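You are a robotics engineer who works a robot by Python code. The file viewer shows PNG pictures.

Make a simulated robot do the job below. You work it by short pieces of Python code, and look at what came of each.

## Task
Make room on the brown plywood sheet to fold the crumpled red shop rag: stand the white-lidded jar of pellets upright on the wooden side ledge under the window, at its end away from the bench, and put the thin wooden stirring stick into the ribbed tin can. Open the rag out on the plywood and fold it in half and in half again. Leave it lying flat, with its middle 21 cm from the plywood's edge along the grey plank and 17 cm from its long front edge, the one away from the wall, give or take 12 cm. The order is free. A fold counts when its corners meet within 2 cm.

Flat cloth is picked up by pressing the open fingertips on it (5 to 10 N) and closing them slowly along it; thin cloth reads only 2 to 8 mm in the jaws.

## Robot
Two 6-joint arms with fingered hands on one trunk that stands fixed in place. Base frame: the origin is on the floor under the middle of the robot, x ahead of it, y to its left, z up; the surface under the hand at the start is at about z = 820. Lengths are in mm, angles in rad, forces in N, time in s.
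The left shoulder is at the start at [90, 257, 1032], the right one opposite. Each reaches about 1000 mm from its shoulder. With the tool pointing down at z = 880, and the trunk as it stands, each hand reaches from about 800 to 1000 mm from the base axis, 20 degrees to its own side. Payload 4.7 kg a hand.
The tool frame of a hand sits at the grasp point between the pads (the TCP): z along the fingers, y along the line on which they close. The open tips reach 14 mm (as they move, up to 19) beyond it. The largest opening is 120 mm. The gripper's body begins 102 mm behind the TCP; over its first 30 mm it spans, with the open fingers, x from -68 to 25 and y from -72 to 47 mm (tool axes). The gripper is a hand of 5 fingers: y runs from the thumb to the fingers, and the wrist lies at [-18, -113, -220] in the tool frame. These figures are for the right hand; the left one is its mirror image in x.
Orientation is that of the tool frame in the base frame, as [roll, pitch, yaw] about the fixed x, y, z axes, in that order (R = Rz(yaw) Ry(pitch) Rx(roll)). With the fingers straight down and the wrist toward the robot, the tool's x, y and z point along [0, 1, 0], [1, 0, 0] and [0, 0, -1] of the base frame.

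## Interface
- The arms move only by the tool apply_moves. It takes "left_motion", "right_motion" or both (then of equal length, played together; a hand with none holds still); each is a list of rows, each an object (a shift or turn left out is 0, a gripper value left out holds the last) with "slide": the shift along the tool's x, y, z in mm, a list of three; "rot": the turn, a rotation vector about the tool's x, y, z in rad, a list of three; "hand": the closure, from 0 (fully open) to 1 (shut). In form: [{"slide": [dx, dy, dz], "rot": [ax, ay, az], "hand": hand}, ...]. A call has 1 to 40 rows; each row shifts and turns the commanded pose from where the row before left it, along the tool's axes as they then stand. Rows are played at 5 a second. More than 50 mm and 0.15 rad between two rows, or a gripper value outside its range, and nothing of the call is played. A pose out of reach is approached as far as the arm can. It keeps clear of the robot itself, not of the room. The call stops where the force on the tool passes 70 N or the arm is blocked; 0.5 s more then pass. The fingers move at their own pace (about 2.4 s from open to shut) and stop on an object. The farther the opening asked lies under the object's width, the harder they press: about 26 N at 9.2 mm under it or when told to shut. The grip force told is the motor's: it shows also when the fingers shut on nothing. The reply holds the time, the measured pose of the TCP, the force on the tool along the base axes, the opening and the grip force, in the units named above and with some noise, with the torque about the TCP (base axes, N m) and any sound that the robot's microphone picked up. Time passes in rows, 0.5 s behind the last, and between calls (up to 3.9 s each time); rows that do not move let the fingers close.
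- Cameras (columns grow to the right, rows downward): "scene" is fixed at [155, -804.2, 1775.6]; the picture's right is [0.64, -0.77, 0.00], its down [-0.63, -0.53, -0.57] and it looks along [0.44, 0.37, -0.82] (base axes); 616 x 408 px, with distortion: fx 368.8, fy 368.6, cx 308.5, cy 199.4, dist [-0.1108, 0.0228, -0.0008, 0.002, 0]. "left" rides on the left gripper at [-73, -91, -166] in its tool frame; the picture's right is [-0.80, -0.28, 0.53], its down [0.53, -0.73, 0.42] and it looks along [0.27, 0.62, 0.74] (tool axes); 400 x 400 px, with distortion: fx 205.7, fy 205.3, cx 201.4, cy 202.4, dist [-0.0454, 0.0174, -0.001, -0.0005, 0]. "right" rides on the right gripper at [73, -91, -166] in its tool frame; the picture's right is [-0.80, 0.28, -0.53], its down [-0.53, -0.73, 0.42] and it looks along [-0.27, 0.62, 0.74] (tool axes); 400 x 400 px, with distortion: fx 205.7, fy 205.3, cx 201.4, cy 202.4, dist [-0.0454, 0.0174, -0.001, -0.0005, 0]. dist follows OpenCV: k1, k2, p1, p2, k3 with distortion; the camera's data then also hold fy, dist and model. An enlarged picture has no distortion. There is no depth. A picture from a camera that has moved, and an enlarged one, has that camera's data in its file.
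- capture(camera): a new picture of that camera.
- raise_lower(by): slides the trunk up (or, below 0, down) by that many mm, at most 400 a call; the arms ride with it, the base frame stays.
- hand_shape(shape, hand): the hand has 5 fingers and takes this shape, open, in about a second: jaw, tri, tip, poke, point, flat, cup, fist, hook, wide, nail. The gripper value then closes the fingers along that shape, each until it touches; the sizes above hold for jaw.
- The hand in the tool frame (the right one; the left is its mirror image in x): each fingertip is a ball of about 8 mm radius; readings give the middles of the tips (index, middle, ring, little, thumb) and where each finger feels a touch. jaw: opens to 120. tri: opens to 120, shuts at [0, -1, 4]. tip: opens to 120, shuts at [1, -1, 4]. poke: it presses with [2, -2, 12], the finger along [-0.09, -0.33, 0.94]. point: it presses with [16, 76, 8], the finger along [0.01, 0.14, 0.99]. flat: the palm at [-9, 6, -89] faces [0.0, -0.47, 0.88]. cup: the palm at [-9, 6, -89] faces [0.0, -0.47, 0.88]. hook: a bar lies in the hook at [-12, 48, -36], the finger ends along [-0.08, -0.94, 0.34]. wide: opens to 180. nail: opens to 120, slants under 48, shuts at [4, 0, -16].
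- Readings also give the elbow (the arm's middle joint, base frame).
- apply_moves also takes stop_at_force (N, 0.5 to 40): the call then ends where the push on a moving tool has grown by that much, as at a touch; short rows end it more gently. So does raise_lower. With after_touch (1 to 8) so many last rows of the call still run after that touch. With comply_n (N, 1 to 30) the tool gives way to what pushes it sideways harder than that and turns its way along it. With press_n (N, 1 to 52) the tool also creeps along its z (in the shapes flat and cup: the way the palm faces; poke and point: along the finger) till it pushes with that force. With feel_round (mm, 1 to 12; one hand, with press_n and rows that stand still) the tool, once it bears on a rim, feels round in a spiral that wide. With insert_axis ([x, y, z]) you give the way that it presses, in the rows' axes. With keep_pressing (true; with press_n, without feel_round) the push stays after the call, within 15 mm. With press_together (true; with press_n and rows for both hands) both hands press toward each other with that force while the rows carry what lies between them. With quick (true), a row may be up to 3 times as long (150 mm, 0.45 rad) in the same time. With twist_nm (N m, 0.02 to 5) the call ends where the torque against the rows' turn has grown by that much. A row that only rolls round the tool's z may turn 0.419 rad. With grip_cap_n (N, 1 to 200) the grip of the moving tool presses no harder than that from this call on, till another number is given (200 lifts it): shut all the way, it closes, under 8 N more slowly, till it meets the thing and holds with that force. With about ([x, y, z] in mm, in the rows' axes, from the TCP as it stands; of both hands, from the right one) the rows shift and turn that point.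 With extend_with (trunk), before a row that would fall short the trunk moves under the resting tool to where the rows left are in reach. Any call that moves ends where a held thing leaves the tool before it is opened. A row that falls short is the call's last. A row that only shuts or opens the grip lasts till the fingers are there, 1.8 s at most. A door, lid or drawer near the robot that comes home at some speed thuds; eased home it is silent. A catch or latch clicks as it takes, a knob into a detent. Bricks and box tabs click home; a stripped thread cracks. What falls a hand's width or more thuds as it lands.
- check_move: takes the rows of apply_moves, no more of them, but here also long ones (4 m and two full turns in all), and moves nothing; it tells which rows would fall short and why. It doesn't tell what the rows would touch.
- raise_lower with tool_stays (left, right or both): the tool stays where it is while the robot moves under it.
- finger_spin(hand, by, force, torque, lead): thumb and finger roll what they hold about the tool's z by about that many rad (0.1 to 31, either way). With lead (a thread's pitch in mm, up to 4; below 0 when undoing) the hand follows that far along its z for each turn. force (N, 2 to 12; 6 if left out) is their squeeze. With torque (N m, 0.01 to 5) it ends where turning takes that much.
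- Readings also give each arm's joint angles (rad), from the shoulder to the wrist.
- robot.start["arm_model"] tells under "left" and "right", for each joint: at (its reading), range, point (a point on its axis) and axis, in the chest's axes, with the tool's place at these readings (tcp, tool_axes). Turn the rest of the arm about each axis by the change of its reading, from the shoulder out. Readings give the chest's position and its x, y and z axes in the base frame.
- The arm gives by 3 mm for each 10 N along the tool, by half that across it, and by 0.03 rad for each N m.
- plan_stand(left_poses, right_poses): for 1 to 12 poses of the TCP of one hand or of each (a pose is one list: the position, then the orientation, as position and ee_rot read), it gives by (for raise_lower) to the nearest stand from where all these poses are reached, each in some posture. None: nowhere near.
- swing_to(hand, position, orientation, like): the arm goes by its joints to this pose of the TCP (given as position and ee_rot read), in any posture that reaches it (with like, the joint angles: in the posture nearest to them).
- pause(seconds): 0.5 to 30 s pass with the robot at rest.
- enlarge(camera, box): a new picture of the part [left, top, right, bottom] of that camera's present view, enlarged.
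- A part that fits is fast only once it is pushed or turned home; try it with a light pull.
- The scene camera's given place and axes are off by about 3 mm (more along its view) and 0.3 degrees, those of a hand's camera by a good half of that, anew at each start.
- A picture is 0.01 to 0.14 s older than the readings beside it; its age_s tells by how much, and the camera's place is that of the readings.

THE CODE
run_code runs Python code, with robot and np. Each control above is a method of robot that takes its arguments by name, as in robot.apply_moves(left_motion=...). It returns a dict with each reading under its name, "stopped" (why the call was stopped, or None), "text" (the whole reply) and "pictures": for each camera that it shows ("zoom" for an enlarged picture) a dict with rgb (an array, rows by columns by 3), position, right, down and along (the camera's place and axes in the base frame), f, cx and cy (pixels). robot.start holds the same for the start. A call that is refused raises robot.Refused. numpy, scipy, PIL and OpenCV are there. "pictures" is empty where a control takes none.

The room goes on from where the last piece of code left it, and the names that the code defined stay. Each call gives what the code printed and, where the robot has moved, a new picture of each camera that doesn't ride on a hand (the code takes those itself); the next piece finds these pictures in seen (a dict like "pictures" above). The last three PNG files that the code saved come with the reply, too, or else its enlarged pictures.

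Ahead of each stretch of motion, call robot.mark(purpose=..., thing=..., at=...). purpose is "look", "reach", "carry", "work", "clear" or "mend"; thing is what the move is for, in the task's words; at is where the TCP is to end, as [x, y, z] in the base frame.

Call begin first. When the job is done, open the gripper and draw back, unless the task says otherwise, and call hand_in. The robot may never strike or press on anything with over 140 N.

Request:
begin()

```text
The code runs in /workdir/runs/start0.
t: 0.0
left_position: [698.9, -123.7, 1203.3]
left_ee_rot: [-3.141, -0.001, 1.572]
left_force: [-0.9, 0.2, 0.4]
left_ft_torque: [-0.04, 0.0, 0.0]
left_opening: 119.5
left_grasp_force: 0.0
left_shape: jaw
left_fingertips: [[-7.0, 68.3, 4.0], [12.7, 67.6, 5.2], [33.5, 69.1, 0.0], [50.8, 66.8, -21.8], [0.5, -69.4, 3.3]]
left_joint angles: [2.005, -0.037, 0.0, 0.752, 0.166, -2.019, 0.588]
left_elbow: [441.4, 63.4, 1179.1]
right_position: [296.8, -417.3, 1185.9]
right_ee_rot: [-3.14, -0.002, 1.57]
right_force: [0.9, -0.1, -0.5]
right_ft_torque: [0.02, 0.01, 0.01]
right_opening: 119.3
right_grasp_force: 0.0
right_shape: jaw
right_fingertips: [[7.3, 68.3, 4.5], [-13.9, 67.7, 5.3], [-33.3, 68.5, 0.3], [-51.0, 66.6, -22.1], [0.3, -68.7, 2.4]]
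right_joint angles: [1.065, 2.152, 0.0, 2.1, 2.215, -1.655, 0.73]
right_elbow: [-2.2, -628.8, 1214.9]
trunk travel left (down, up): [-478.0, 462.0]
chest position: [3.0, -2.8, 1001.5]
chest axes: [[1.0, 0.0002, -0.0031], [-0.0002, 1.0, 0.0027], [0.0031, -0.0027, 1.0]]
at 0 s; pictures: scene
```

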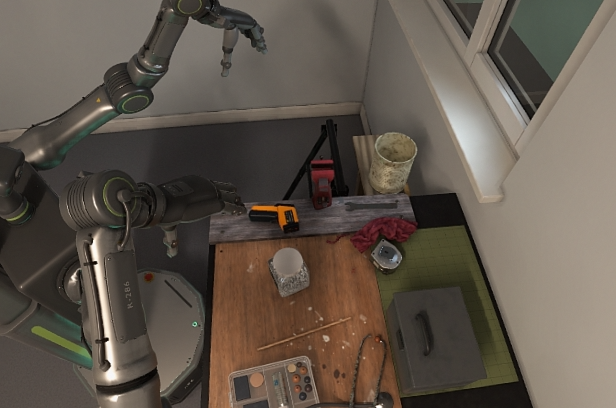

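```python
from PIL import Image
import json
print(robot.start.keys())
for k,v in robot.start.items():
    if k not in('pictures','text'): print(k, v)
p=robot.start['pictures']['scene']
print({k:v for k,v in p.items() if k!='rgb'})
s=robot.capture(camera='scene')
Image.fromarray(s['pictures']['scene']['rgb']).resize((1848,1224),Image.LANCZOS).save('scene.png')
for c in('left','right'):
    r=robot.capture(camera=c)
    print({k:v for k,v in r['pictures'][c].items() if k!='rgb'})
    Image.fromarray(r['pictures'][c]['rgb']).resize((1000,1000),Image.LANCZOS).save(c+'.png')
```

```text
dict_keys(['stopped', 'text', 't', 'left_position', 'left_ee_rot', 'left_force', 'left_ft_torque', 'left_opening', 'left_grasp_force', 'left_shape', 'left_fingertips', 'left_joint angles', 'left_elbow', 'right_position', 'right_ee_rot', 'right_force', 'right_ft_torque', 'right_opening', 'right_grasp_force', 'right_shape', 'right_fingertips', 'right_joint angles', 'right_elbow', 'trunk travel left (down, up)', 'chest position', 'chest axes', 'pictures', 'arm_model'])
stopped None
t 0.0
left_position [698.9, -123.7, 1203.3]
left_ee_rot [-3.141, -0.001, 1.572]
left_force [-0.9, 0.2, 0.4]
left_ft_torque [-0.04, 0.0, 0.0]
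left_opening 119.5
left_grasp_force 0.0
left_shape jaw
left_fingertips [[-7.0, 68.3, 4.0], [12.7, 67.6, 5.2], [33.5, 69.1, 0.0], [50.8, 66.8, -21.8], [0.5, -69.4, 3.3]]
left_joint angles [2.005, -0.037, 0.0, 0.752, 0.166, -2.019, 0.588]
left_elbow [441.4, 63.4, 1179.1]
right_position [296.8, -417.3, 1185.9]
right_ee_rot [-3.14, -0.002, 1.57]
right_force [0.9, -0.1, -0.5]
right_ft_torque [0.02, 0.01, 0.01]
right_opening 119.3
right_grasp_force 0.0
right_shape jaw
right_fingertips [[7.3, 68.3, 4.5], [-13.9, 67.7, 5.3], [-33.3, 68.5, 0.3], [-51.0, 66.6, -22.1], [0.3, -68.7, 2.4]]
right_joint angles [1.065, 2.152, 0.0, 2.1, 2.215, -1.655, 0.73]
right_elbow [-2.2, -628.8, 1214.9]
trunk travel left (down, up) [-478.0, 462.0]
chest position [3.0, -2.8, 1001.5]
chest axes [[1.0, 0.0002, -0.0031], [-0.0002, 1.0, 0.0027], [0.0031, -0.0027, 1.0]]
arm_model {'left': {'at': [2.00503, -0.03683, 0.0, 0.75259, 0.16546, -2.01847, 0.588], 'range': [[-1.15192, 2.96706], [-0.40143, 2.56563], [0.0, 0.0], [0.03491, 2.51327], [-2.86234, 2.86234], [-2.00713, 2.00713], [-3.00197, 3.00197]], 'point': [[66.9, 194.0, 0.0], [87.1, 260.2, 30.2], [196.7, 204.9, 66.8], [438.6, 67.1, 180.2], [502.5, 11.9, 249.5], [576.7, -98.3, 427.0], [610.0, -98.5, 383.2]], 'axis': [[0.0009, -0.9561, -0.2929], [-0.4234, -0.2657, 0.8661], [0.0, 0.0, 0.0], [-0.2985, -0.8617, -0.4103], [-0.3349, 0.4972, -0.8004], [-0.4416, -0.8332, -0.3328], [-0.6054, 0.003, 0.7959]], 'slides': [False, False, False, False, False, False, False], 'tcp': [691.1, -117.0, 207.3], 'tool_axes': [[0.0001, 1.0, -0.0037], [1.0, -0.0001, 0.0045], [0.0045, -0.0037, -1.0]]}, 'right': {'at': [1.065, 2.15269, 0.0, 2.09893, 2.2157, -1.65492, 0.73007], 'range': [[-1.15192, 2.96706], [-0.40143, 2.56563], [0.0, 0.0], [0.03491, 2.51327], [-2.86234, 2.86234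], [-2.00713, 2.00713], [-3.00197, 3.00197]], 'point': [[66.9, -188.6, 1.0], [86.4, -260.7, 12.3], [55.1, -373.0, 65.4], [-2.4, -626.6, 216.3], [54.9, -577.2, 295.1], [174.5, -429.3, 409.0], [207.8, -429.5, 365.3]], 'axis': [[-0.0009, -0.9545, 0.2981], [-0.4819, -0.2608, -0.8365], [0.0, 0.0, 0.0], [-0.8414, 0.4043, 0.3586], [0.5395, 0.667, 0.5138], [0.5309, -0.7432, 0.4073], [0.6059, -0.0031, -0.7956]], 'slides': [False, False, False, False, False, False, False], 'tcp': [289.0, -412.4, 189.2], 'tool_axes': [[-0.0004, 1.0, -0.0042], [1.0, 0.0004, 0.0051], [0.0051, -0.0042, -1.0]]}}
{'position': array([ 155. , -804.2, 1775.6]), 'right': array([ 0.6409, -0.7676,  0.    ]), 'down': array([-0.6304, -0.5264, -0.5706]), 'along': array([ 0.438 ,  0.3657, -0.8212]), 'f': 368.8, 'cx': 308.5, 'cy': 199.4, 'fy': 368.6, 'dist': array([-0.1108,  0.0228, -0.0008,  0.002 ,  0.    ]), 'model': 'radial', 'age_s': 0.103}
{'position': array([ 608.2, -197.8, 1368.3]), 'right': array([-0.28  , -0.8025, -0.5268]), 'down': array([-0.7341,  0.5327, -0.4212]), 'along': array([ 0.6186,  0.2688, -0.7382]), 'f': 205.7, 'cx': 201.4, 'cy': 202.4, 'fy': 205.3, 'dist': array([-0.0454,  0.0174, -0.001 , -0.0005,  0.    ]), 'model': 'radial', 'age_s': 0.102}
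{'position': array([ 206.2, -347.2, 1352.6]), 'right': array([ 0.2802, -0.8044,  0.5239]), 'down': array([-0.7337, -0.5314, -0.4235]), 'along': array([ 0.619 , -0.2657, -0.7391]), 'f': 205.7, 'cx': 201.4, 'cy': 202.4, 'fy': 205.3, 'dist': array([-0.0454,  0.0174, -0.001 , -0.0005,  0.    ]), 'model': 'radial', 'age_s': 0.122}
at 0 s; pictures: scene.png, left.png, right.png
```

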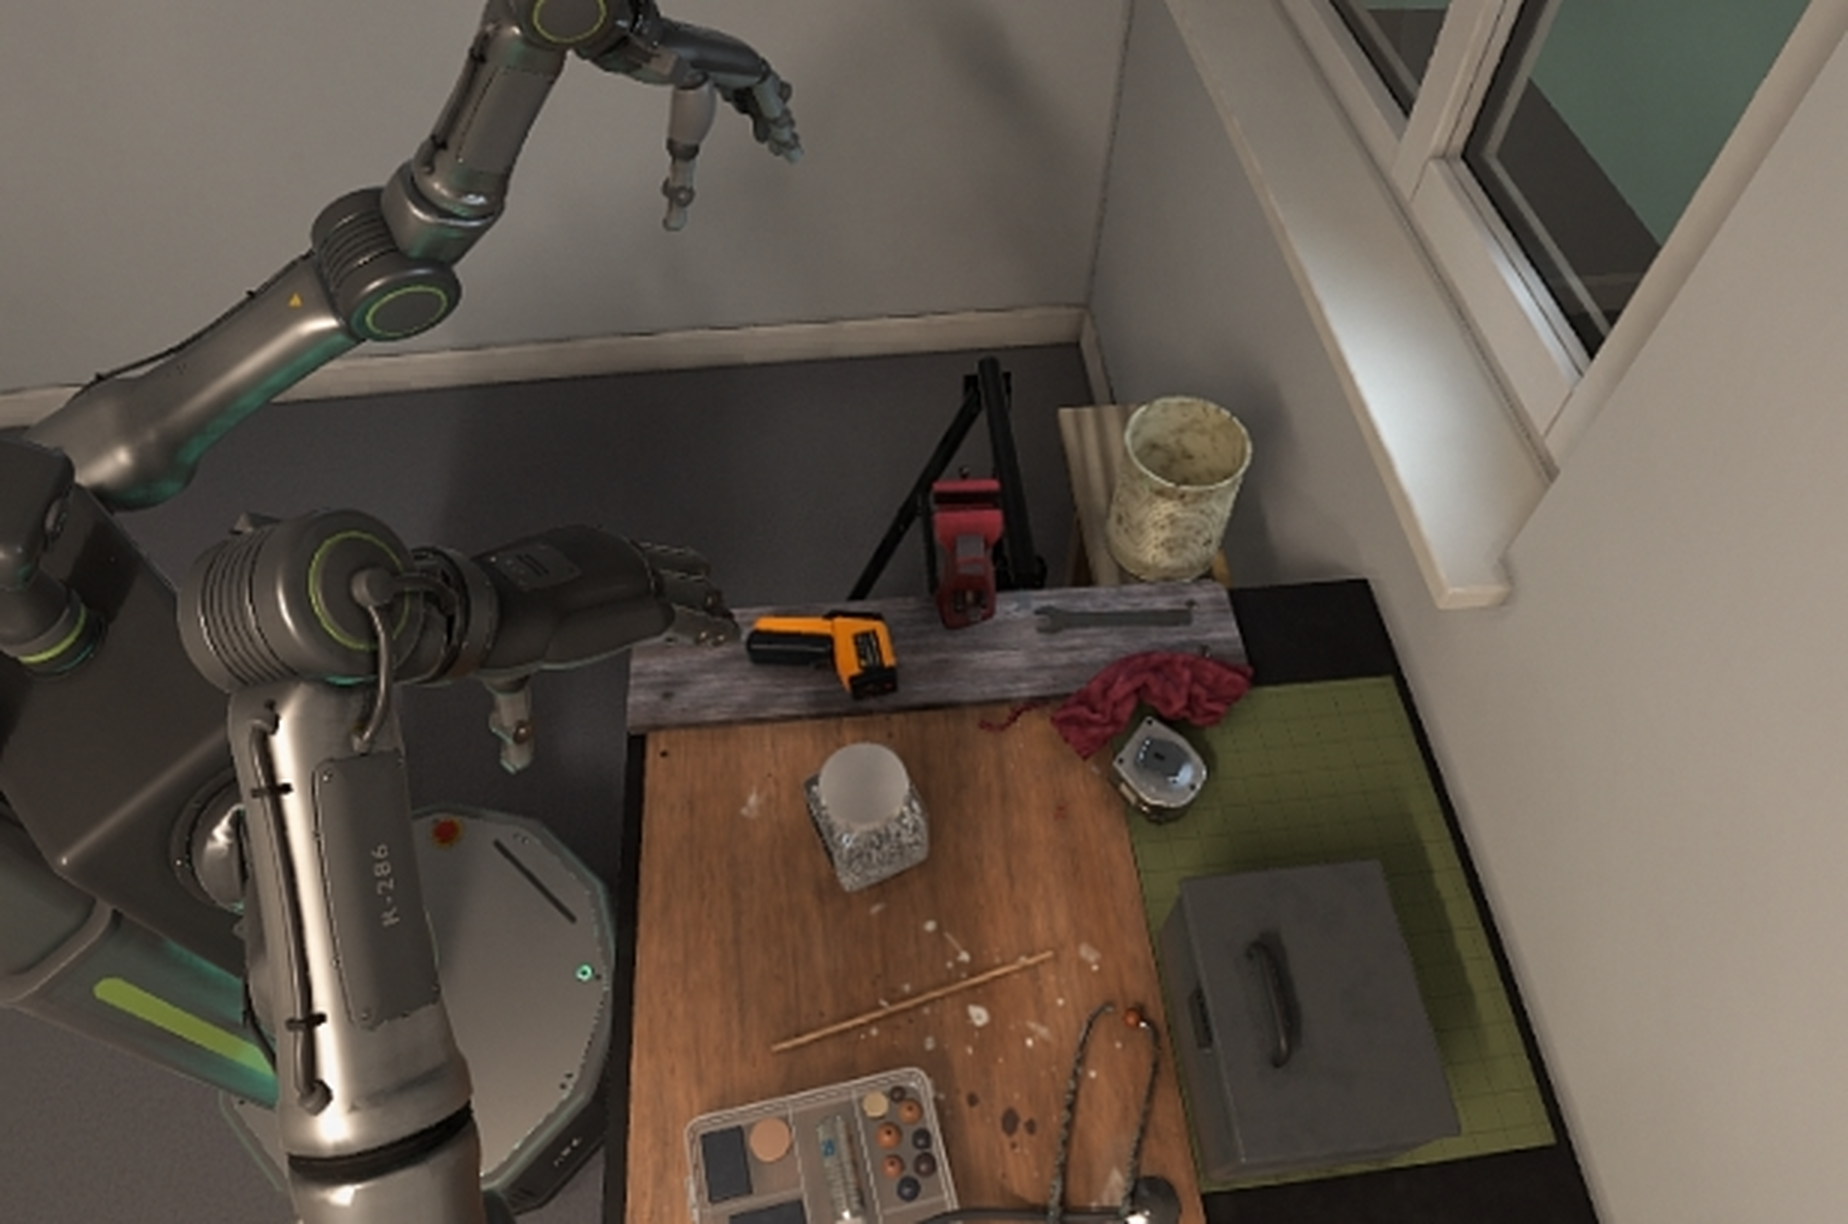

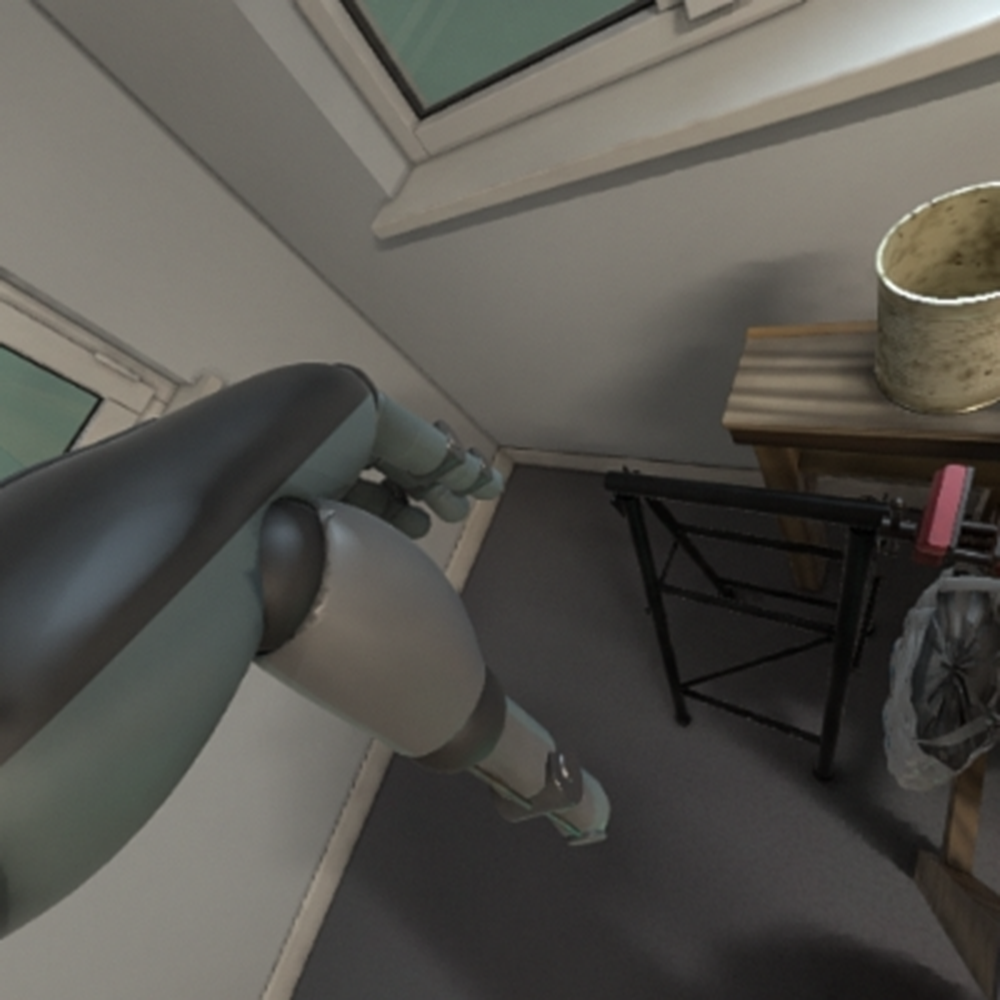

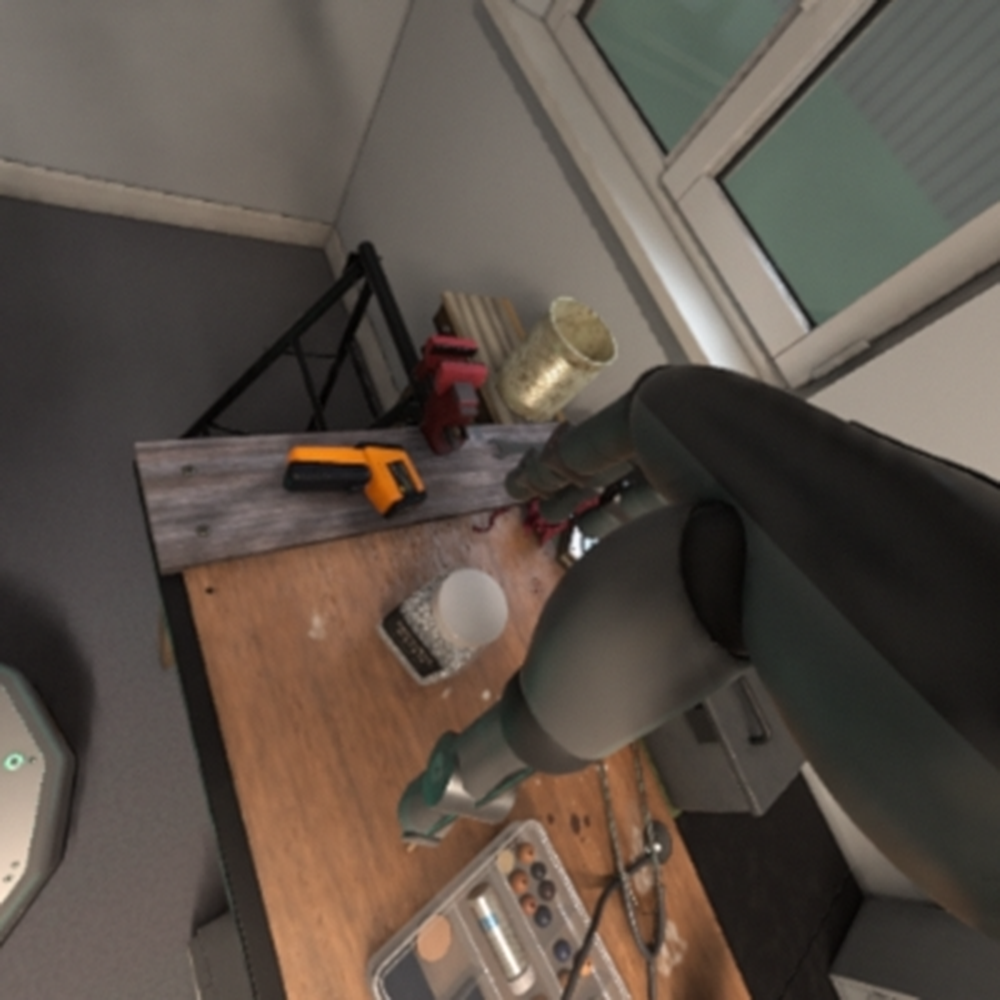

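```python
import cv2
from scipy.spatial.transform import Rotation as Rot
np.set_printoptions(precision=1,suppress=True,linewidth=160)
def K(p): return np.array([[p['f'],0,p['cx']],[0,p.get('fy',p['f']),p['cy']],[0,0,1.]])
def ray(p,uv):
    d=np.array(p.get('dist',np.zeros(5)),float)
    x=cv2.undistortPointsIter(np.array([[uv]],float),K(p),d,None,None,(3,100,1e-9))[0,0]
    v=x[0]*np.array(p['right'])+x[1]*np.array(p['down'])+np.array(p['along'])
    return np.array(p['position'],float),v/np.linalg.norm(v)
def onz(p,uv,z):
    o,v=ray(p,uv); return o+v*(z-o[2])/v[2]
def proj(p,X):
    X=np.atleast_2d(np.array(X,float))-np.array(p['position'])
    c=np.stack([X@p['right'],X@p['down'],X@p['along']],1)
    d=np.array(p.get('dist',np.zeros(5)),float)
    return cv2.projectPoints(c,np.zeros(3),np.zeros(3),K(p),d)[0][:,0]
def tri(*obs):
    A=np.zeros((3,3));b=np.zeros(3)
    rs=[ray(p,uv) for p,uv in obs]
    for o,v in rs:
        M=np.eye(3)-np.outer(v,v);A+=M;b+=M@o
    X=np.linalg.solve(A,b)
    return X,[round(float(np.linalg.norm(np.cross(X-o,v))),1) for o,v in rs]
S0=robot.capture(camera='scene')['pictures']['scene']
L0=robot.capture(camera='left')['pictures']['left']
R0=robot.capture(camera='right')['pictures']['right']
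def sc(uv,k): return ((uv[0]+.5)/k-.5,(uv[1]+.5)/k-.5)
Z={}
for n,b in dict(rag=[315,190,430,290],can=[335,110,445,210],jar=[245,230,375,360]).items():
    r=robot.enlarge(camera='scene',box=b); Z[n]=r['pictures']['zoom']
    print(n,Z[n]['rgb'].shape,{k:v for k,v in Z[n].items() if k!='rgb'})
    Image.fromarray(Z[n]['rgb']).save(n+'.png')
```

```text
rag (411, 616, 3) {'position': array([ 155. , -804.2, 1775.6]), 'right': array([ 0.6, -0.8,  0. ]), 'down': array([-0.6, -0.5, -0.6]), 'along': array([ 0.4,  0.4, -0.8]), 'f': 1487.1, 'cx': 45.8, 'cy': 38.2, 'age_s': 0.103}
can (411, 616, 3) {'position': array([ 155. , -804.2, 1775.6]), 'right': array([ 0.6, -0.8,  0. ]), 'down': array([-0.6, -0.5, -0.6]), 'along': array([ 0.4,  0.4, -0.8]), 'f': 1485.8, 'cx': -25.6, 'cy': 367.0, 'age_s': 0.103}
jar (411, 616, 3) {'position': array([ 155. , -804.2, 1775.6]), 'right': array([ 0.6, -0.8,  0. ]), 'down': array([-0.6, -0.5, -0.6]), 'along': array([ 0.4,  0.4, -0.8]), 'f': 1127.3, 'cx': 304.0, 'cy': -93.8, 'age_s': 0.103}
at 0 s; pictures: rag.png, can.png, jar.png
```

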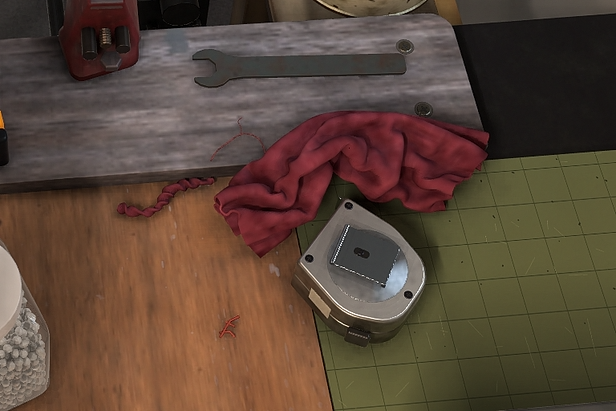

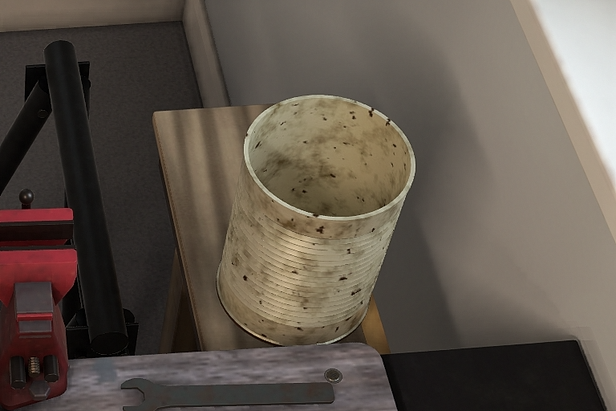

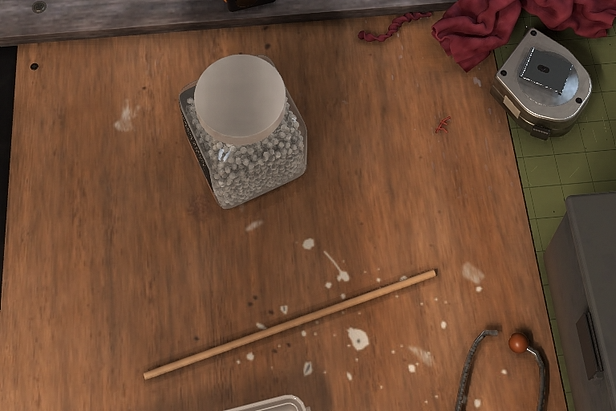

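```python
s3=lambda *a:(S0,sc(a,3)); r25=lambda *a:(R0,sc(a,2.5)); l25=lambda *a:(L0,sc(a,2.5))
print('ply corner',tri(s3(646,733),r25(184,570)))
print('ply hole',tri(s3(664,753),r25(210,590)), tri((Z['jar'],(34,66)),r25(210,590)))
print('lid',tri(s3(864,782),r25(473,605)),tri((Z['jar'],(240,96)),r25(473,605)))
print('stick end',tri(s3(773,1048),r25(408,848)))
print('can rim',tri(s3(1188,442),r25(583,331)))
print('ledge c1',tri(s3(1059,408),r25(443,292),l25(723,424)),tri((Z['can'],(153,112)),l25(723,424)))
print('ledge c2',tri(r25(512,300),l25(748,328)))
print('plank corner',tri(s3(632,650),r25(136,444)))
print('stain',tri(s3(752,803),r25(317,627)))
print('stain2',tri(s3(1011,1121),r25(575,825)))
print('sill end',tri(s3(1440,605),r25(690,365)))
for c,box in (('right',[140,90,280,230]),('left',[260,50,400,190]),('right',[130,190,250,310])):
    r=robot.enlarge(camera=c,box=box); n=c+str(box[1]); Z[n]=r['pictures']['zoom']
    Image.fromarray(Z[n]['rgb']).resize((800,800),Image.LANCZOS).save(n+'.png'); print(Z[n]['rgb'].shape)
```

```text
ply corner (array([ 371.7, -262.9,  809.7]), [3.4, 3.4])
ply hole (array([ 367.9, -292.2,  807.3]), [2.6, 2.6]) (array([ 368.1, -292.1,  805. ]), [3.1, 3.1])
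lid (array([ 432.1, -505.7,  929.5]), [2.8, 2.8]) (array([ 431.8, -506.4,  928.1]), [3.8, 3.8])
stick end (array([ 235.3, -571.9,  817. ]), [3.1, 3.1])
can rim (array([ 921.4, -511.7,  947.9]), [4.1, 4.1])
ledge c1 (array([1009.3, -302. ,  789.3]), [3.5, 4.8, 1.8]) (array([1012.5, -304. ,  781.2]), [0.4, 0.4])
ledge c2 (array([1110.9, -406.3,  800.6]), [3.1, 3.1])
plank corner (array([ 440.8, -166.4,  814.7]), [20.9, 20.9])
stain (array([ 384.5, -397.9,  810.9]), [1.6, 1.6])
stain2 (array([ 316.9, -759.6,  813.6]), [1.9, 1.9])
sill end (array([ 968.7, -754.2,  945.2]), [73.0, 73.0])
(400, 400, 3)
(400, 400, 3)
(400, 400, 3)
at 0 s; pictures: right90.png, left50.png, right190.png
```

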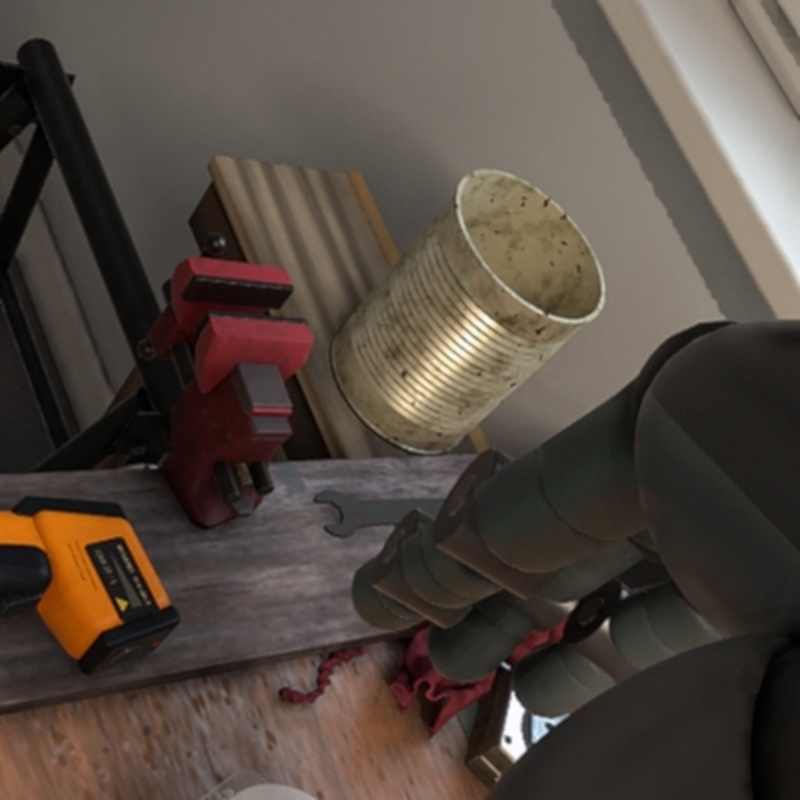

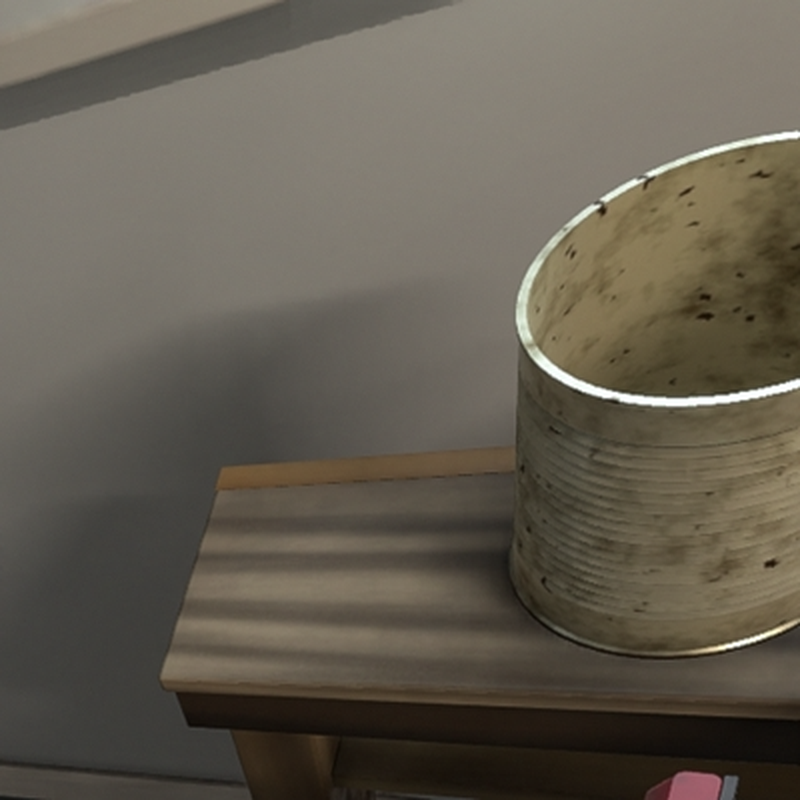

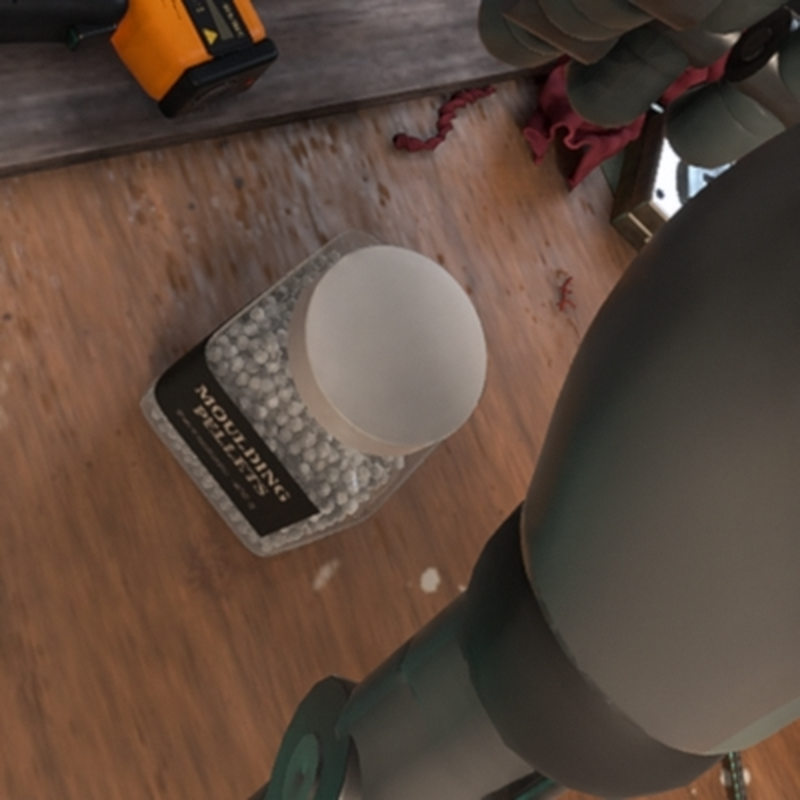

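```python
def ortho(p,z,xr,yr,res=1.0,grid=100,name=None):
    # image: up = +x, left = +y
    xs=np.arange(xr[1],xr[0],-res); ys=np.arange(yr[1],yr[0],-res)
    X,Y=np.meshgrid(xs,ys,indexing='ij')
    P=np.stack([X.ravel(),Y.ravel(),np.full(X.size,z)],1)-np.array(p['position'])
    c=np.stack([P@p['right'],P@p['down'],P@p['along']],1)
    x=c[:,0]/c[:,2];y=c[:,1]/c[:,2]
    k1,k2,p1,p2,k3=np.array(p.get('dist',np.zeros(5)),float)
    r2=x*x+y*y;g=1+k1*r2+k2*r2*r2
    xd=x*g+2*p1*x*y+p2*(r2+2*x*x);yd=y*g+p1*(r2+2*y*y)+2*p2*x*y
    u=(p['f']*xd+p['cx']);v=(p.get('fy',p['f'])*yd+p['cy'])
    u[c[:,2]<=0]=-100
    im=cv2.remap(np.ascontiguousarray(p['rgb']),u.reshape(X.shape).astype(np.float32),v.reshape(X.shape).astype(np.float32),cv2.INTER_CUBIC)
    if grid:
        ov=im.copy()
        for gx in range(int(np.ceil(xr[0]/grid))*grid,xr[1],grid):
            r=int((xr[1]-gx)/res);cv2.line(ov,(0,r),(im.shape[1],r),(0,255,255),1)
        for gy in range(int(np.ceil(yr[0]/grid))*grid,yr[1],grid):
            r=int((yr[1]-gy)/res);cv2.line(ov,(r,0),(r,im.shape[0]),(0,255,255),1)
        im=cv2.addWeighted(ov,.3,im,.7,0)
        for gx in range(int(np.ceil(xr[0]/grid))*grid,xr[1],grid):
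            cv2.putText(im,str(gx),(2,int((xr[1]-gx)/res)-2),0,.45,(255,255,0),1)
        for gy in range(int(np.ceil(yr[0]/grid))*grid,yr[1],grid):
            cv2.putText(im,str(gy),(int((yr[1]-gy)/res)+2,14),0,.45,(255,255,0),1)
    if name: Image.fromarray(im).save(name)
    return im
ortho(S0,818,(-50,1200),(-1150,50),name='o1.png');ortho(R0,818,(-50,1200),(-1150,50),name='o2.png')
for z in (810,815,820):
    print(z,onz(Z['jar'],(34,66),z),onz(R0,sc((210,590),2.5),z),onz(S0,sc((1011,1121),3),z),onz(R0,sc((575,825),2.5),z))
```

```text
810 [ 363.9 -295.8  810. ] [ 369.8 -291.9  810. ] [ 315.5 -759.5  810. ] [ 319.6 -762.4  810. ]
815 [ 362.8 -298.5  815. ] [ 368.3 -292.5  815. ] [ 314.7 -759.7  815. ] [ 318.6 -758.6  815. ]
820 [ 361.7 -301.1  820. ] [ 366.8 -293.   820. ] [ 313.8 -760.   820. ] [ 317.5 -754.8  820. ]
at 0 s; pictures: o1.png, o2.png
```

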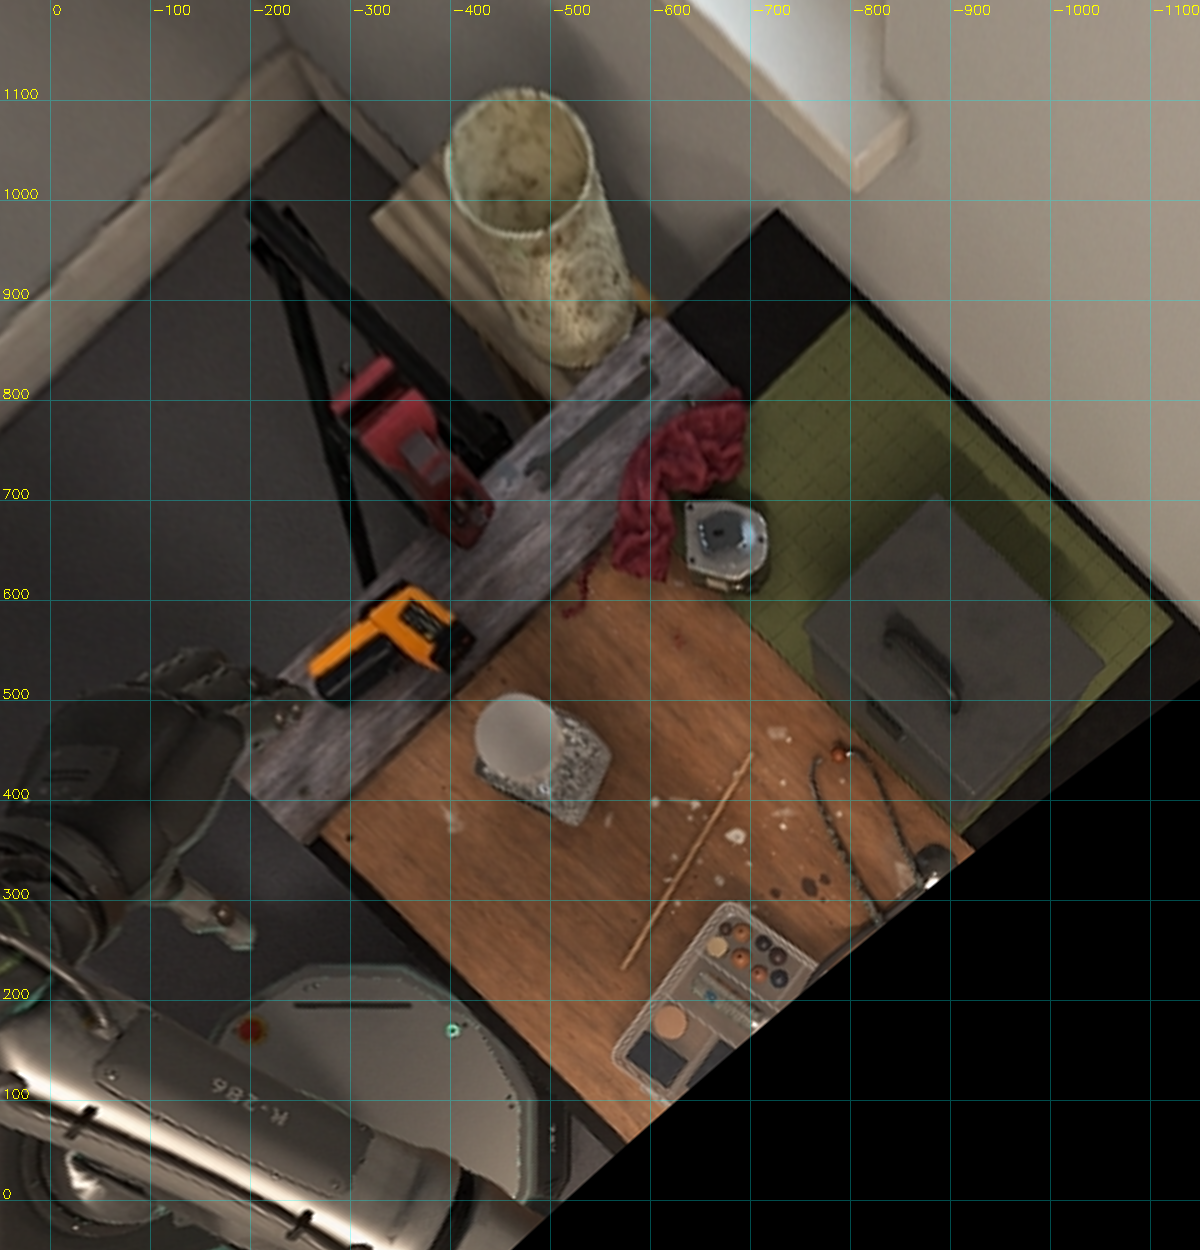

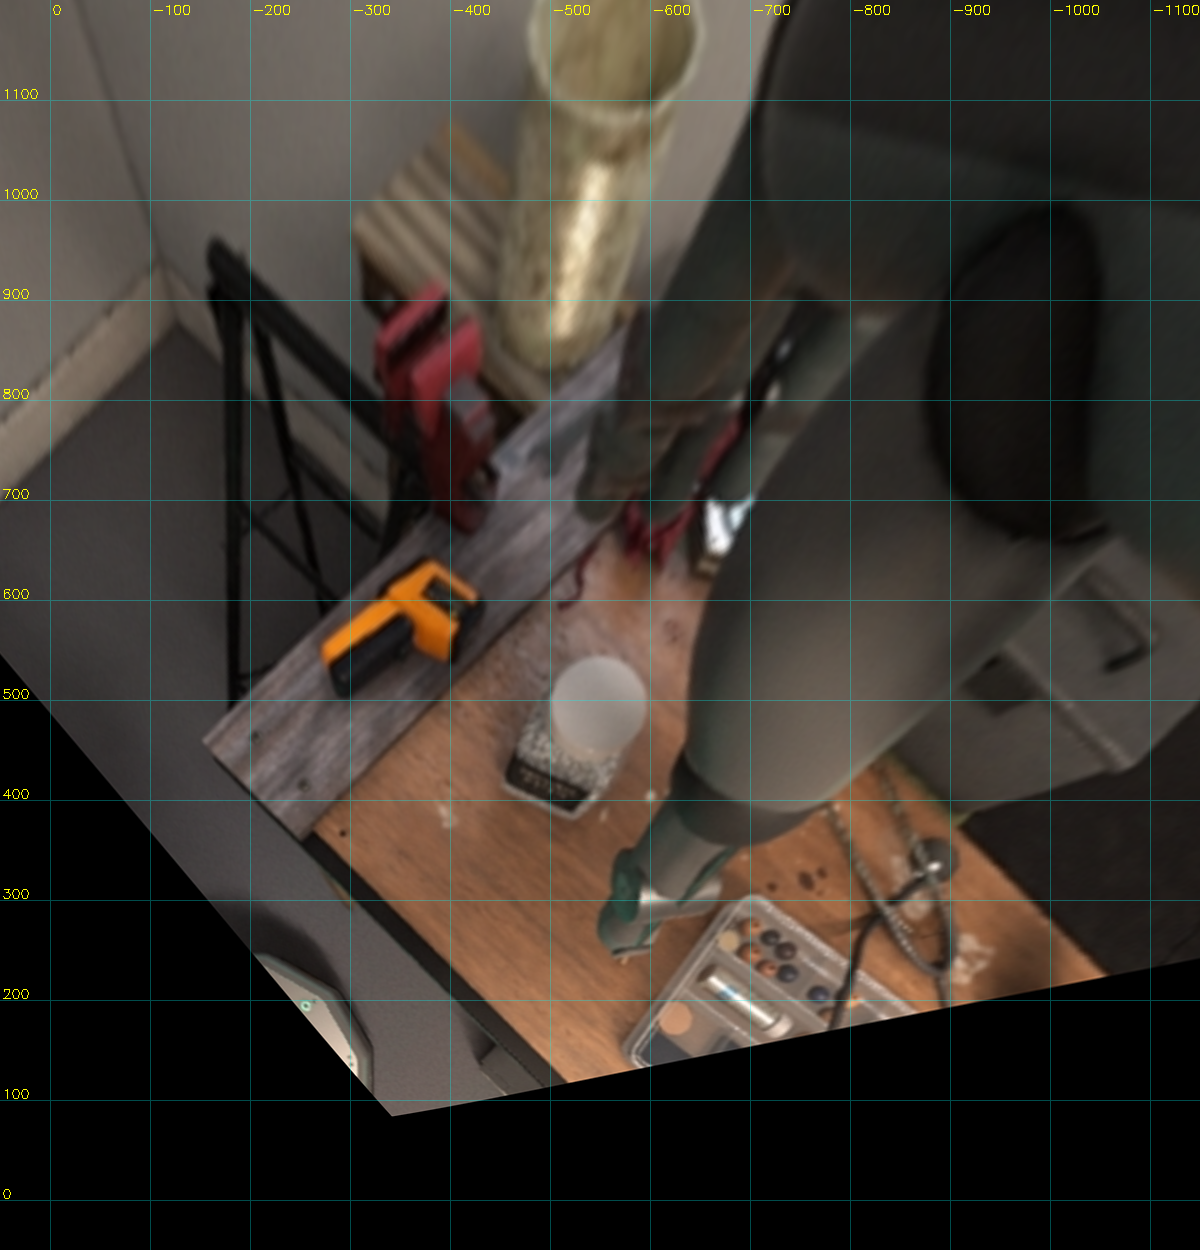

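```python
from scipy.optimize import least_squares
AM=robot.start['arm_model']
CH0=np.array(robot.start['chest position']); CA=np.array(robot.start['chest axes']).T
def rod(a,t):
    a=np.array(a,float);n=np.linalg.norm(a)
    if n<1e-6: return np.eye(3)
    a=a/n;Kk=np.array([[0,-a[2],a[1]],[a[2],0,-a[0]],[-a[1],a[0],0]])
    return np.eye(3)+np.sin(t)*Kk+(1-np.cos(t))*Kk@Kk
def fk(h,q,dz=0,pts=False):
    m=AM[h];R=np.eye(3);t=np.zeros(3);P=[]
    for i in range(7):
        p=np.array(m['point'][i]);P.append(R@p+t)
        Ri=rod(m['axis'][i],q[i]-m['at'][i]); t=t+R@(p-Ri@p); R=R@Ri
    pos=R@np.array(m['tcp'])+t; Rt=R@np.array(m['tool_axes']).T
    c=CH0+[0,0,dz]
    if pts: return [CA@p+c for p in P]+[CA@pos+c]
    return CA@pos+c,CA@Rt
IDX=[0,1,3,4,5,6]
def ik(h,pos,R,dz=0,q0=None,n=12,seed=0):
    rg=np.array(AM[h]['range'])[IDX];rs=np.random.RandomState(seed);out=[]
    def f(x):
        q=np.zeros(7);q[IDX]=x;p,Rr=fk(h,q,dz)
        return np.r_[(p-pos),300*Rot.from_matrix(Rr@R.T).as_rotvec()]
    st=[np.clip(np.array(q0)[IDX],rg[:,0]+1e-3,rg[:,1]-1e-3)] if q0 is not None else []
    st+=[rs.uniform(rg[:,0],rg[:,1]) for _ in range(n)]
    for x0 in st:
        r=least_squares(f,x0,bounds=(rg[:,0],rg[:,1]),max_nfev=40,xtol=1e-4,ftol=1e-4)
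        q=np.zeros(7);q[IDX]=r.x;e=np.linalg.norm(r.fun)
        if not any(np.abs(q-o[1]).max()<.05 for o in out): out.append((e,q))
    return sorted(out,key=lambda o:o[0])
def RE(e): return Rot.from_euler('xyz',e).as_matrix()
for h in('left','right'):
    p,R=fk(h,robot.start[h+'_joint angles']);print(h,p,robot.start[h+'_position'],Rot.from_matrix(R).as_euler('xyz').round(3).tolist())
    print(np.array(fk(h,robot.start[h+'_joint angles'],pts=True)))
def Rdown(yaw_deg,tx=0,ty=0):
    # tool y heads along yaw; then tilt about tool x, tool y (deg)
    a=np.radians(yaw_deg);y=np.array([np.cos(a),np.sin(a),0]);z=np.array([0,0,-1.]);x=np.cross(y,z)
    return np.stack([x,y,z],1)@rod([0,1,0],np.radians(ty))@rod([1,0,0],np.radians(tx))
print(Rdown(0))
import time;t0=time.time()
for e,q in ik('right',np.array(robot.start['right_position']),Rdown(0)): print(round(e,1),q.round(2).tolist())
print(time.time()-t0)
zj=Z['jar'];zr=Z['right190']
print('jar base corners',onz(zj,(224,209),818),onz(zj,(306,175),818),onz(zr,sc((140,403),2),818),onz(zr,sc((262,558),2),818))
print('stick',onz(zj,(144,376),822),onz(zj,(436,273),822))
```

```text
left [ 694.6 -120.3 1206. ] [698.9, -123.7, 1203.3] [3.141, 0.001, 1.571]
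[[  69.9  191.2 1001.8]
 [  90.1  257.3 1032.1]
 [ 199.9  201.9 1068.2]
 [ 442.1   63.8 1180.5]
 [ 506.3    8.5 1249.4]
 [ 581.2 -102.2 1426.3]
 [ 614.3 -102.3 1382.3]
 [ 694.6 -120.3 1206. ]]
right [ 292.8 -415.6 1188.3] [296.8, -417.3, 1185.9] [3.14, 0.003, 1.572]
[[  69.9 -191.4 1001.8]
 [  89.5 -263.5 1012.8]
 [  58.5 -376.  1065.7]
 [   1.6 -630.1 1216. ]
 [  59.2 -580.8 1294.7]
 [ 179.  -433.  1408.5]
 [ 212.2 -433.1 1364.7]
 [ 292.8 -415.6 1188.3]]
[[ 0.  1.  0.]
 [ 1.  0.  0.]
 [ 0.  0. -1.]]
0.0 [1.07, 2.13, 0.0, 2.1, -0.94, 1.67, -2.4]
0.0 [1.07, 2.13, 0.0, 2.1, 2.2, -1.67, 0.74]
4.0 [1.36, 1.8, 0.0, 2.12, -1.01, 2.01, -2.16]
4.0 [1.36, 1.8, 0.0, 2.12, 2.13, -2.01, 0.98]
253.4 [2.33, 0.56, 0.0, 2.51, -2.86, -2.01, -3.0]
308.2 [-0.07, 2.57, 0.0, 1.38, -2.86, -1.41, -0.46]
308.8 [2.25, 0.63, 0.0, 2.51, 2.86, -2.01, -3.0]
0.7649729251861572
jar base corners [ 374.3 -530.2  818. ] [ 443.9 -565.3  818. ] [ 412.2 -452.7  818. ] [ 379.5 -526.3  818. ]
stick [ 230.9 -574.3  822. ] [ 446.6 -705.2  822. ]
at 0 s; pictures: none, as the robot has not moved
```

```python
O=np.array([366,-270.]);Ua=np.array([np.cos(np.radians(-45)),np.sin(np.radians(-45))]);Va=np.array([Ua[1],-Ua[0]])
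def B(u,v,z): return np.r_[O+u*Ua+v*Va,z]
def toB(X): X=np.array(X);return np.array([(X[:2]-O)@Ua,(X[:2]-O)@Va,X[2]])
zc=Z['can'];z9=Z['right90'];zl=Z['left50']
r2=lambda p,*a:(p,sc(a,2))
print('ledge c1',tri((zc,(153,112)),r2(z9,213,156),r2(zl,162,683)))
print('ledge c2(top board)',tri(r2(z9,345,172),r2(zl,217,490)))
print('ledge c2(outer)',tri(r2(z9,360,173),r2(zl,221,467)))
print('vise',tri((zc,(72,209)),r2(z9,286,266),l25(947,465)), tri((zc,(76,251)),r2(z9,310,322)))
print('rim marks',tri((zc,(372,111)),r2(z9,549,200),r2(zl,602,208)),tri((zc,(388,122)),r2(z9,564,216),r2(zl,646,180)))
print('tube end',tri(s3(988,362),r25(365,247),l25(612,484)))
print('sill far corner/wall',onz(L0,sc((372,229),2.5),1000),onz(S0,sc((1440,597),3),1000),onz(S0,sc((1175,10),3),1000))
for z in (950,1000,1050): print(z,toB(onz(L0,sc((372,229),2.5),z)),toB(onz(L0,sc((990,30),2.5),z)),toB(onz(S0,sc((1445,585),3),z)),toB(onz(S0,sc((1175,10),3),z)))
for dz in (0,-50):
  for ty in (20,30,40,50):
    o=[]
    for yaw in (-20,-35,-50,-65,-80):
        e,q=ik('right',np.array([1012,-400,855.]),Rdown(yaw,ty=ty),dz,q0=[1.5,.7,0,.5,2,-1,.7],n=2)[0]
        o.append((round(e),round(q[3],2)))
    print(dz,ty,o)
```

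```text
ledge c1 (array([1008.9, -302.4,  788.4]), [4.8, 5.8, 1.8])
ledge c2(top board) (array([1091.8, -391.2,  803.2]), [0.4, 0.4])
ledge c2(outer) (array([1105.6, -402.3,  802.7]), [0.2, 0.2])
vise (array([ 773.4, -382.7,  922.7]), [5.4, 5.8, 0.6]) (array([ 743.8, -410.3,  923.1]), [6.0, 6.0])
rim marks (array([ 978.1, -513.7,  951.4]), [4.6, 5.6, 1.5]) (array([ 976.4, -529.3,  951.1]), [4.6, 5.2, 0.7])
tube end (array([1079.3, -136.5,  715.2]), [5.0, 6.2, 4.2])
sill far corner/wall [1696.1  -12.9 1000. ] [ 857.6 -801.5 1000. ] [1586.6  -71.8 1000. ]
950 [  845.5 -1244.5   950. ] [ 837.9 -232.9  950. ] [765.2 -16.8 950. ] [  754.8 -1101.9   950. ]
1000 [  758.8 -1122.3  1000. ] [ 752.1 -231.6 1000. ] [ 732.7   16.1 1000. ] [  723.  -1003.2  1000. ]
1050 [  672.1 -1000.2  1050. ] [ 666.3 -230.3 1050. ] [ 700.2   49.  1050. ] [ 691.1 -904.6 1050. ]
0 20 [(40, np.float64(0.17)), (27, np.float64(0.17)), (24, np.float64(0.17)), (30, np.float64(0.17)), (45, np.float64(0.17))]
0 30 [(37, np.float64(0.17)), (16, np.float64(0.17)), (6, np.float64(0.17)), (6, np.float64(0.17)), (19, np.float64(0.17))]
0 40 [(35, np.float64(0.17)), (8, np.float64(0.17)), (0, np.float64(0.53)), (0, np.float64(0.6)), (0, np.float64(0.43))]
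0 50 [(36, np.float64(0.17)), (2, np.float64(0.17)), (0, np.float64(0.7)), (0, np.float64(0.8)), (0, np.float64(0.73))]
-50 20 [(42, np.float64(0.17)), (30, np.float64(0.17)), (27, np.float64(0.17)), (33, np.float64(0.17)), (47, np.float64(0.17))]
-50 30 [(38, np.float64(0.17)), (18, np.float64(0.17)), (8, np.float64(0.17)), (8, np.float64(0.17)), (20, np.float64(0.17))]
-50 40 [(36, np.float64(0.17)), (8, np.float64(0.17)), (0, np.float64(0.51)), (0, np.float64(0.59)), (0, np.float64(0.41))]
-50 50 [(35, np.float64(0.17)), (1, np.float64(0.17)), (0, np.float64(0.71)), (0, np.float64(0.81)), (0, np.float64(0.74))]
at 0 s; pictures: none, as the robot has not moved
```

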